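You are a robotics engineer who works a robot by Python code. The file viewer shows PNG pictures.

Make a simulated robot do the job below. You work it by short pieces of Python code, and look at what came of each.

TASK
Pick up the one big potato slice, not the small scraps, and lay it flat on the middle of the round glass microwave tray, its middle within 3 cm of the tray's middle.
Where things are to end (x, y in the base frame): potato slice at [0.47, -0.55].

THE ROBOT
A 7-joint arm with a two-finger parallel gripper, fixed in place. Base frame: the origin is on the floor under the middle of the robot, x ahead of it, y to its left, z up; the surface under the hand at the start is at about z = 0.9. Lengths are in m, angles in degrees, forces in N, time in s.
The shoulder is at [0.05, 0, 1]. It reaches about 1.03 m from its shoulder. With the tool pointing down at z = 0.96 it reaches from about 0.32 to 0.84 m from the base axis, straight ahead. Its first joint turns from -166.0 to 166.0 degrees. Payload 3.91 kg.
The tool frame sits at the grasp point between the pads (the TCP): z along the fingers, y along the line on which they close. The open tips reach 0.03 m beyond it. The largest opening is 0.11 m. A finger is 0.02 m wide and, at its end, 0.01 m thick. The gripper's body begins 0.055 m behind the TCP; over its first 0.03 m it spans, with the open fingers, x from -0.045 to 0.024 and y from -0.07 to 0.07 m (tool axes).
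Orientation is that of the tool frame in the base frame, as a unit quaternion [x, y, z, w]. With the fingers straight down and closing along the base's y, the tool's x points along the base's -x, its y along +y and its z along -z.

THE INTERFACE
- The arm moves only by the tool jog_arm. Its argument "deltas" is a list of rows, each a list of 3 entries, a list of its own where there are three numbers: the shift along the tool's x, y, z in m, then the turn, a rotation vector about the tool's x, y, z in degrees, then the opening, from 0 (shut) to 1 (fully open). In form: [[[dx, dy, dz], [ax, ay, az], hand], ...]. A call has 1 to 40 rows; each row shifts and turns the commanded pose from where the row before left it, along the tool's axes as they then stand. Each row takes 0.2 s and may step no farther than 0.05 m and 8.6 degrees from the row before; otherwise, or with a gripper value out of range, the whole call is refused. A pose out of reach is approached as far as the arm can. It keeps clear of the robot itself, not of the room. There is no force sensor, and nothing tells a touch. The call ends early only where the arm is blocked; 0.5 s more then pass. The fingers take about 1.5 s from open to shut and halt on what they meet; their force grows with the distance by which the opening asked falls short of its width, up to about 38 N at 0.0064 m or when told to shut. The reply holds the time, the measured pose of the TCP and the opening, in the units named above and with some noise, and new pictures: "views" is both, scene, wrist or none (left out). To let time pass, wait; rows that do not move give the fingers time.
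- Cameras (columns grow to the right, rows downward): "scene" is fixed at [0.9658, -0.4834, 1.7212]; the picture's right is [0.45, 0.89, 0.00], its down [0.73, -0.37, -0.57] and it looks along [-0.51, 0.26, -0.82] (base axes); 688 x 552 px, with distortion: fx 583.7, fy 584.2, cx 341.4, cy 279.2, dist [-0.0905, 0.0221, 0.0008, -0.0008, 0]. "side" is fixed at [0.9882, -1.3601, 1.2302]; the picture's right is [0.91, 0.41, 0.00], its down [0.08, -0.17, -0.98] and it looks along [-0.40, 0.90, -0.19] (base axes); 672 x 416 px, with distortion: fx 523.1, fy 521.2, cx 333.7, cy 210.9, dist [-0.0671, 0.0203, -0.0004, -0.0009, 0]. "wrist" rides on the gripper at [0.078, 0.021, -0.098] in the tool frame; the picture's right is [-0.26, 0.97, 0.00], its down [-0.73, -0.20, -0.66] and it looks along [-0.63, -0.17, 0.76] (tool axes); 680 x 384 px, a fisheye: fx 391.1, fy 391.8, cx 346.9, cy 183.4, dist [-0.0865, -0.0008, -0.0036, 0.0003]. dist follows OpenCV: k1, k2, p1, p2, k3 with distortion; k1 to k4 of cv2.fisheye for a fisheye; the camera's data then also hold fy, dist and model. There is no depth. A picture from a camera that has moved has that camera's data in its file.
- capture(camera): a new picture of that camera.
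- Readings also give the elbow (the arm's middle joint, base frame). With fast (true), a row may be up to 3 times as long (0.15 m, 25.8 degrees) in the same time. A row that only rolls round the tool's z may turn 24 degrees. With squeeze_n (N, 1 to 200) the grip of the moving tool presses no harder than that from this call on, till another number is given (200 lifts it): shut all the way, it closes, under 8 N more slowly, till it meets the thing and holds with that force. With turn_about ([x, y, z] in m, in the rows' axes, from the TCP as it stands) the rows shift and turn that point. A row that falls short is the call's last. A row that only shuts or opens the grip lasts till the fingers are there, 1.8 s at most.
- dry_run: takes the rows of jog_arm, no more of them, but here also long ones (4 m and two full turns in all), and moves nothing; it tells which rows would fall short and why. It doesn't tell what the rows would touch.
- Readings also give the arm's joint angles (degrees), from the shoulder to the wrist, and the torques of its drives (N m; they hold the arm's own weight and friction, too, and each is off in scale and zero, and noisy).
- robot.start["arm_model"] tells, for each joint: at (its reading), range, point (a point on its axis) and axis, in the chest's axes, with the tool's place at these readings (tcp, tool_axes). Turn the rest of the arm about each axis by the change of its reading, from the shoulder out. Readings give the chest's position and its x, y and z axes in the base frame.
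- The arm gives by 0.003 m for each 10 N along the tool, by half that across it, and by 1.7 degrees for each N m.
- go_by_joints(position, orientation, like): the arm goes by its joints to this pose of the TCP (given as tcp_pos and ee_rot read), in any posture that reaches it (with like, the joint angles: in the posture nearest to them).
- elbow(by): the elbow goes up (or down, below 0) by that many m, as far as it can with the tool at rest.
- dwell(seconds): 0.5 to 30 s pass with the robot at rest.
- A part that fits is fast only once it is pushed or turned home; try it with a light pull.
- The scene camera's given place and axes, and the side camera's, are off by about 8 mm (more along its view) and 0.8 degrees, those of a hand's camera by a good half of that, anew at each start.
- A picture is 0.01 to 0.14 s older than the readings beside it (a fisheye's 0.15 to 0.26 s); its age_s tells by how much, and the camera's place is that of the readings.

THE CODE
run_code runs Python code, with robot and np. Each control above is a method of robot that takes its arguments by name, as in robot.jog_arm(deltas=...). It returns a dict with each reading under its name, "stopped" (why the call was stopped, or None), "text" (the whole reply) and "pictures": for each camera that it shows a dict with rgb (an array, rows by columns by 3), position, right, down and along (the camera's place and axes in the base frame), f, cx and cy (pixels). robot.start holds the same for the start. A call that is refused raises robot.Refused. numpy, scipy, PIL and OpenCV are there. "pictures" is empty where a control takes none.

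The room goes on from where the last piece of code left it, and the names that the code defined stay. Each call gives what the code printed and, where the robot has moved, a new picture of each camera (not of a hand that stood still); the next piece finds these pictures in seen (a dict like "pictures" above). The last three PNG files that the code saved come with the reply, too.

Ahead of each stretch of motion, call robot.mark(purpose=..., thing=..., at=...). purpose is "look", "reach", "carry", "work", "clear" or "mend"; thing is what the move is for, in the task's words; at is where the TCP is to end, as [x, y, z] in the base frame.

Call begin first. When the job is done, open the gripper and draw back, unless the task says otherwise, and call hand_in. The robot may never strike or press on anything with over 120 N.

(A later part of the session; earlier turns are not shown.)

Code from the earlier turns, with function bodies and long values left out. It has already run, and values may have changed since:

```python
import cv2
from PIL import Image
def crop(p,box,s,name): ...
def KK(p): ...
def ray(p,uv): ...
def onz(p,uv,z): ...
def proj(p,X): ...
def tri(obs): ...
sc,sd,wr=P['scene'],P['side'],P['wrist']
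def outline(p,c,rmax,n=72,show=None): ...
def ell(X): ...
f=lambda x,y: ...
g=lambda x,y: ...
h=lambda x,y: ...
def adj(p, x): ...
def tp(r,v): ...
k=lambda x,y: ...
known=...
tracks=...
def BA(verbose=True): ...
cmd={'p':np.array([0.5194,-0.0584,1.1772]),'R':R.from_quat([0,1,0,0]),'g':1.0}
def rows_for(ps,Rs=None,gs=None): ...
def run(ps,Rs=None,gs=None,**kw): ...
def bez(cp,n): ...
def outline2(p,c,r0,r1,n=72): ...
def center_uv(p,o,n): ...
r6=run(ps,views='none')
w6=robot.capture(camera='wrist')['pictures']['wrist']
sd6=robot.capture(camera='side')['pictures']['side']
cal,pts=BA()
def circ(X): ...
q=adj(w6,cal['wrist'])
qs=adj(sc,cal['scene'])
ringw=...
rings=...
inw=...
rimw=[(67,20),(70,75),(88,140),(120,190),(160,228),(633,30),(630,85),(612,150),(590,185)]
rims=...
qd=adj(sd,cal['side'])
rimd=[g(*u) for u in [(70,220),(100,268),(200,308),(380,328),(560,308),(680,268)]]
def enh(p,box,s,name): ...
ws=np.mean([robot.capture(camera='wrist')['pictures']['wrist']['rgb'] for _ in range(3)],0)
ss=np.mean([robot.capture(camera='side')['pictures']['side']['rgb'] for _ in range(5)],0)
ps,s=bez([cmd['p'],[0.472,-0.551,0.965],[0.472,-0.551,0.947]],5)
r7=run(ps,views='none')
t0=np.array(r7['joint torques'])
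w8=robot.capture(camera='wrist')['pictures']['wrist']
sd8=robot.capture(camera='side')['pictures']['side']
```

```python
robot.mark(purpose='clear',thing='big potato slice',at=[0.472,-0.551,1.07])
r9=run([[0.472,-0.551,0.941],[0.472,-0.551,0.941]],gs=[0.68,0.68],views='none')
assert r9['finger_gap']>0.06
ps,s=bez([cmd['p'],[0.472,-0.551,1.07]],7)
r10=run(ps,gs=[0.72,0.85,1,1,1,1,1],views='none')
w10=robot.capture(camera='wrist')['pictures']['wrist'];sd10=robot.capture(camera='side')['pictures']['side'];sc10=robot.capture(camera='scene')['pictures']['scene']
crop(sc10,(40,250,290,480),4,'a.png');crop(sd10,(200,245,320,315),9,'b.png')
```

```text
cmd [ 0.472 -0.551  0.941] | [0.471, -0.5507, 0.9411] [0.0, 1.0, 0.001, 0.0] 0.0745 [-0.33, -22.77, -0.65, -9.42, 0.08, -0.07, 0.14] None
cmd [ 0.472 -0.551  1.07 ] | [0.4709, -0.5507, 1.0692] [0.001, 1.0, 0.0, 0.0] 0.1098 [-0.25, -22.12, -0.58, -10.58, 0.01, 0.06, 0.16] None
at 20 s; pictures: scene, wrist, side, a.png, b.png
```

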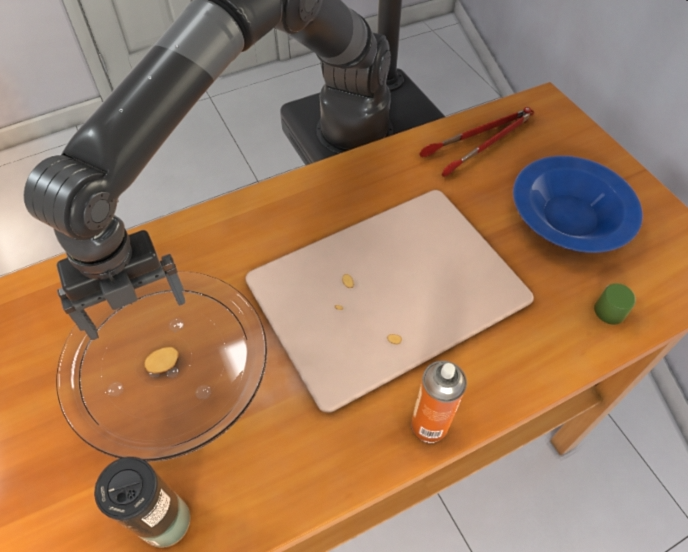

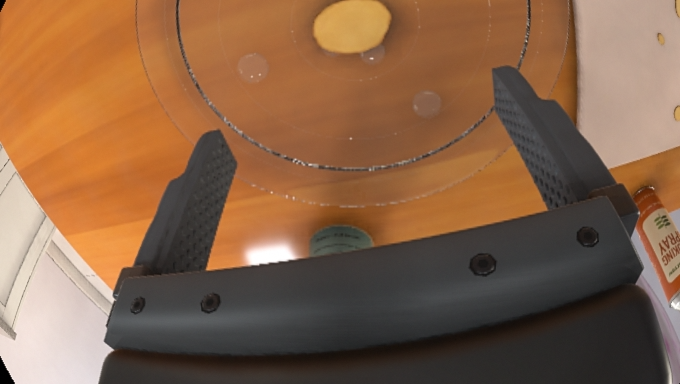

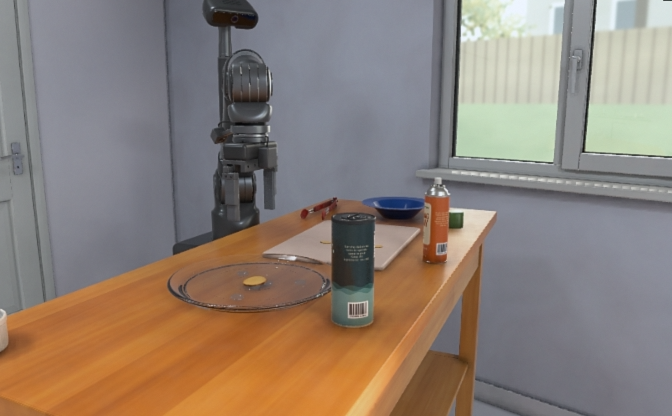

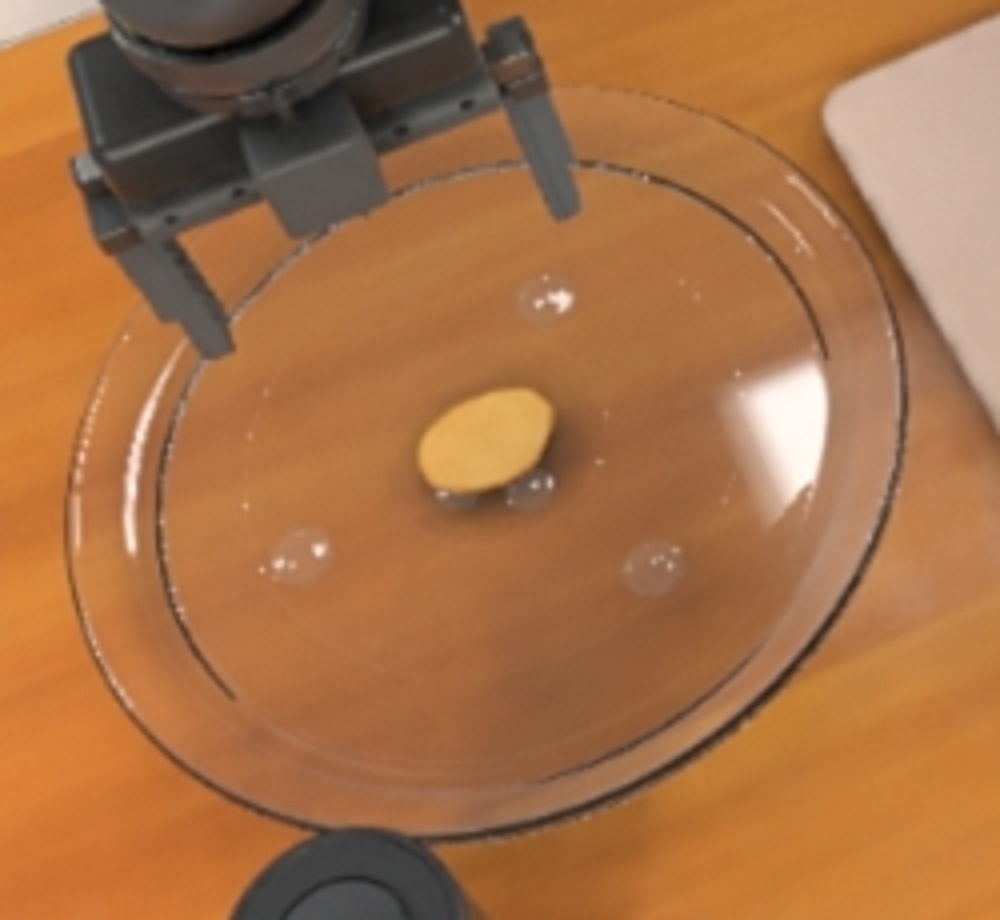

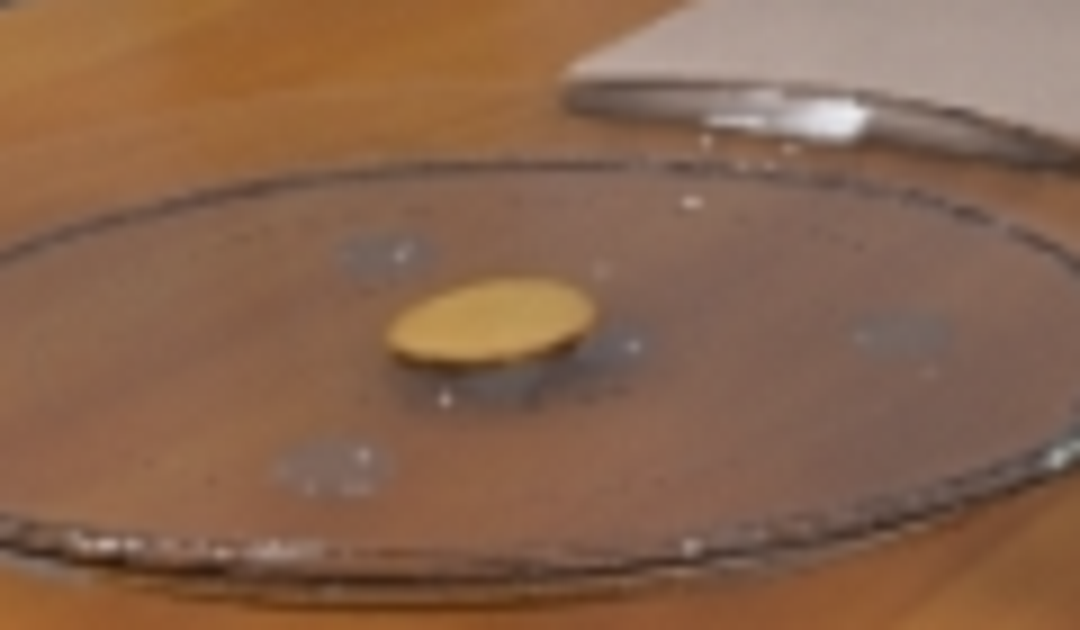

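```python
qs=adj(sc10,cal['scene']);qd=adj(sd10,cal['side']);qw=adj(w10,cal['wrist'])
Xc,e=tri([(qs,f(486,440)),(qd,(200+491/9-.5,245+320/9-.5)),(qw,(352,25.5))]);print(Xc,e,'off target',np.linalg.norm(Xc[:2]-[0.47,-0.55]))
print('outline scene',ell(onz(qs,outline2(sc10,f(486,440),7,21),Xc[2])))
ow=outline2(w10,(352,26),15,45);ow=ow[ow[:,1]>1.5];print('outline wrist',ell(onz(qw,ow,Xc[2])))
d=np.abs(sc10['rgb'].astype(int)-sc['rgb'].astype(int)).max(2)
Image.fromarray(np.clip(d*4,0,255).astype(np.uint8)).save('a.png')
```

```text
[ 0.4724 -0.5523  0.9134] [array([0.2, 0.1]), array([ 0.1, -0.1]), array([-0.5, -0.4])] off target 0.0033157749846551565
outline scene [ 472.7 -552.4   41.1   52.7    1.8]
outline wrist [ 472.4 -552.2   40.9   53.     3.7]
at 20 s; pictures: a.png
```

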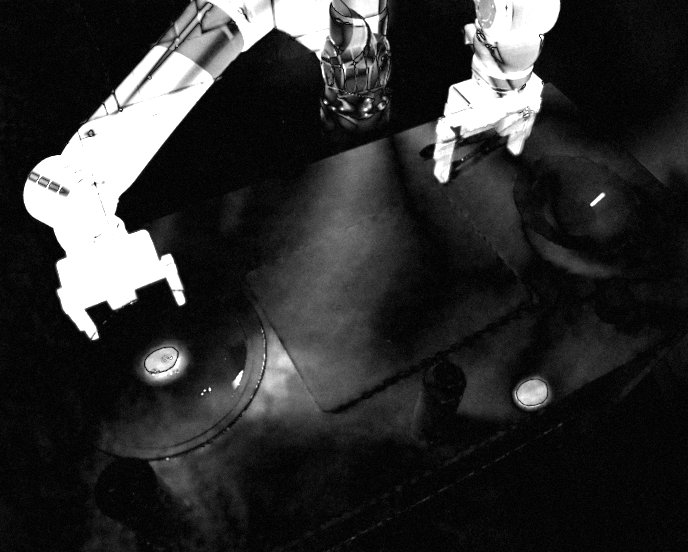

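Request:
hand_in()

```text
Handed in.
```

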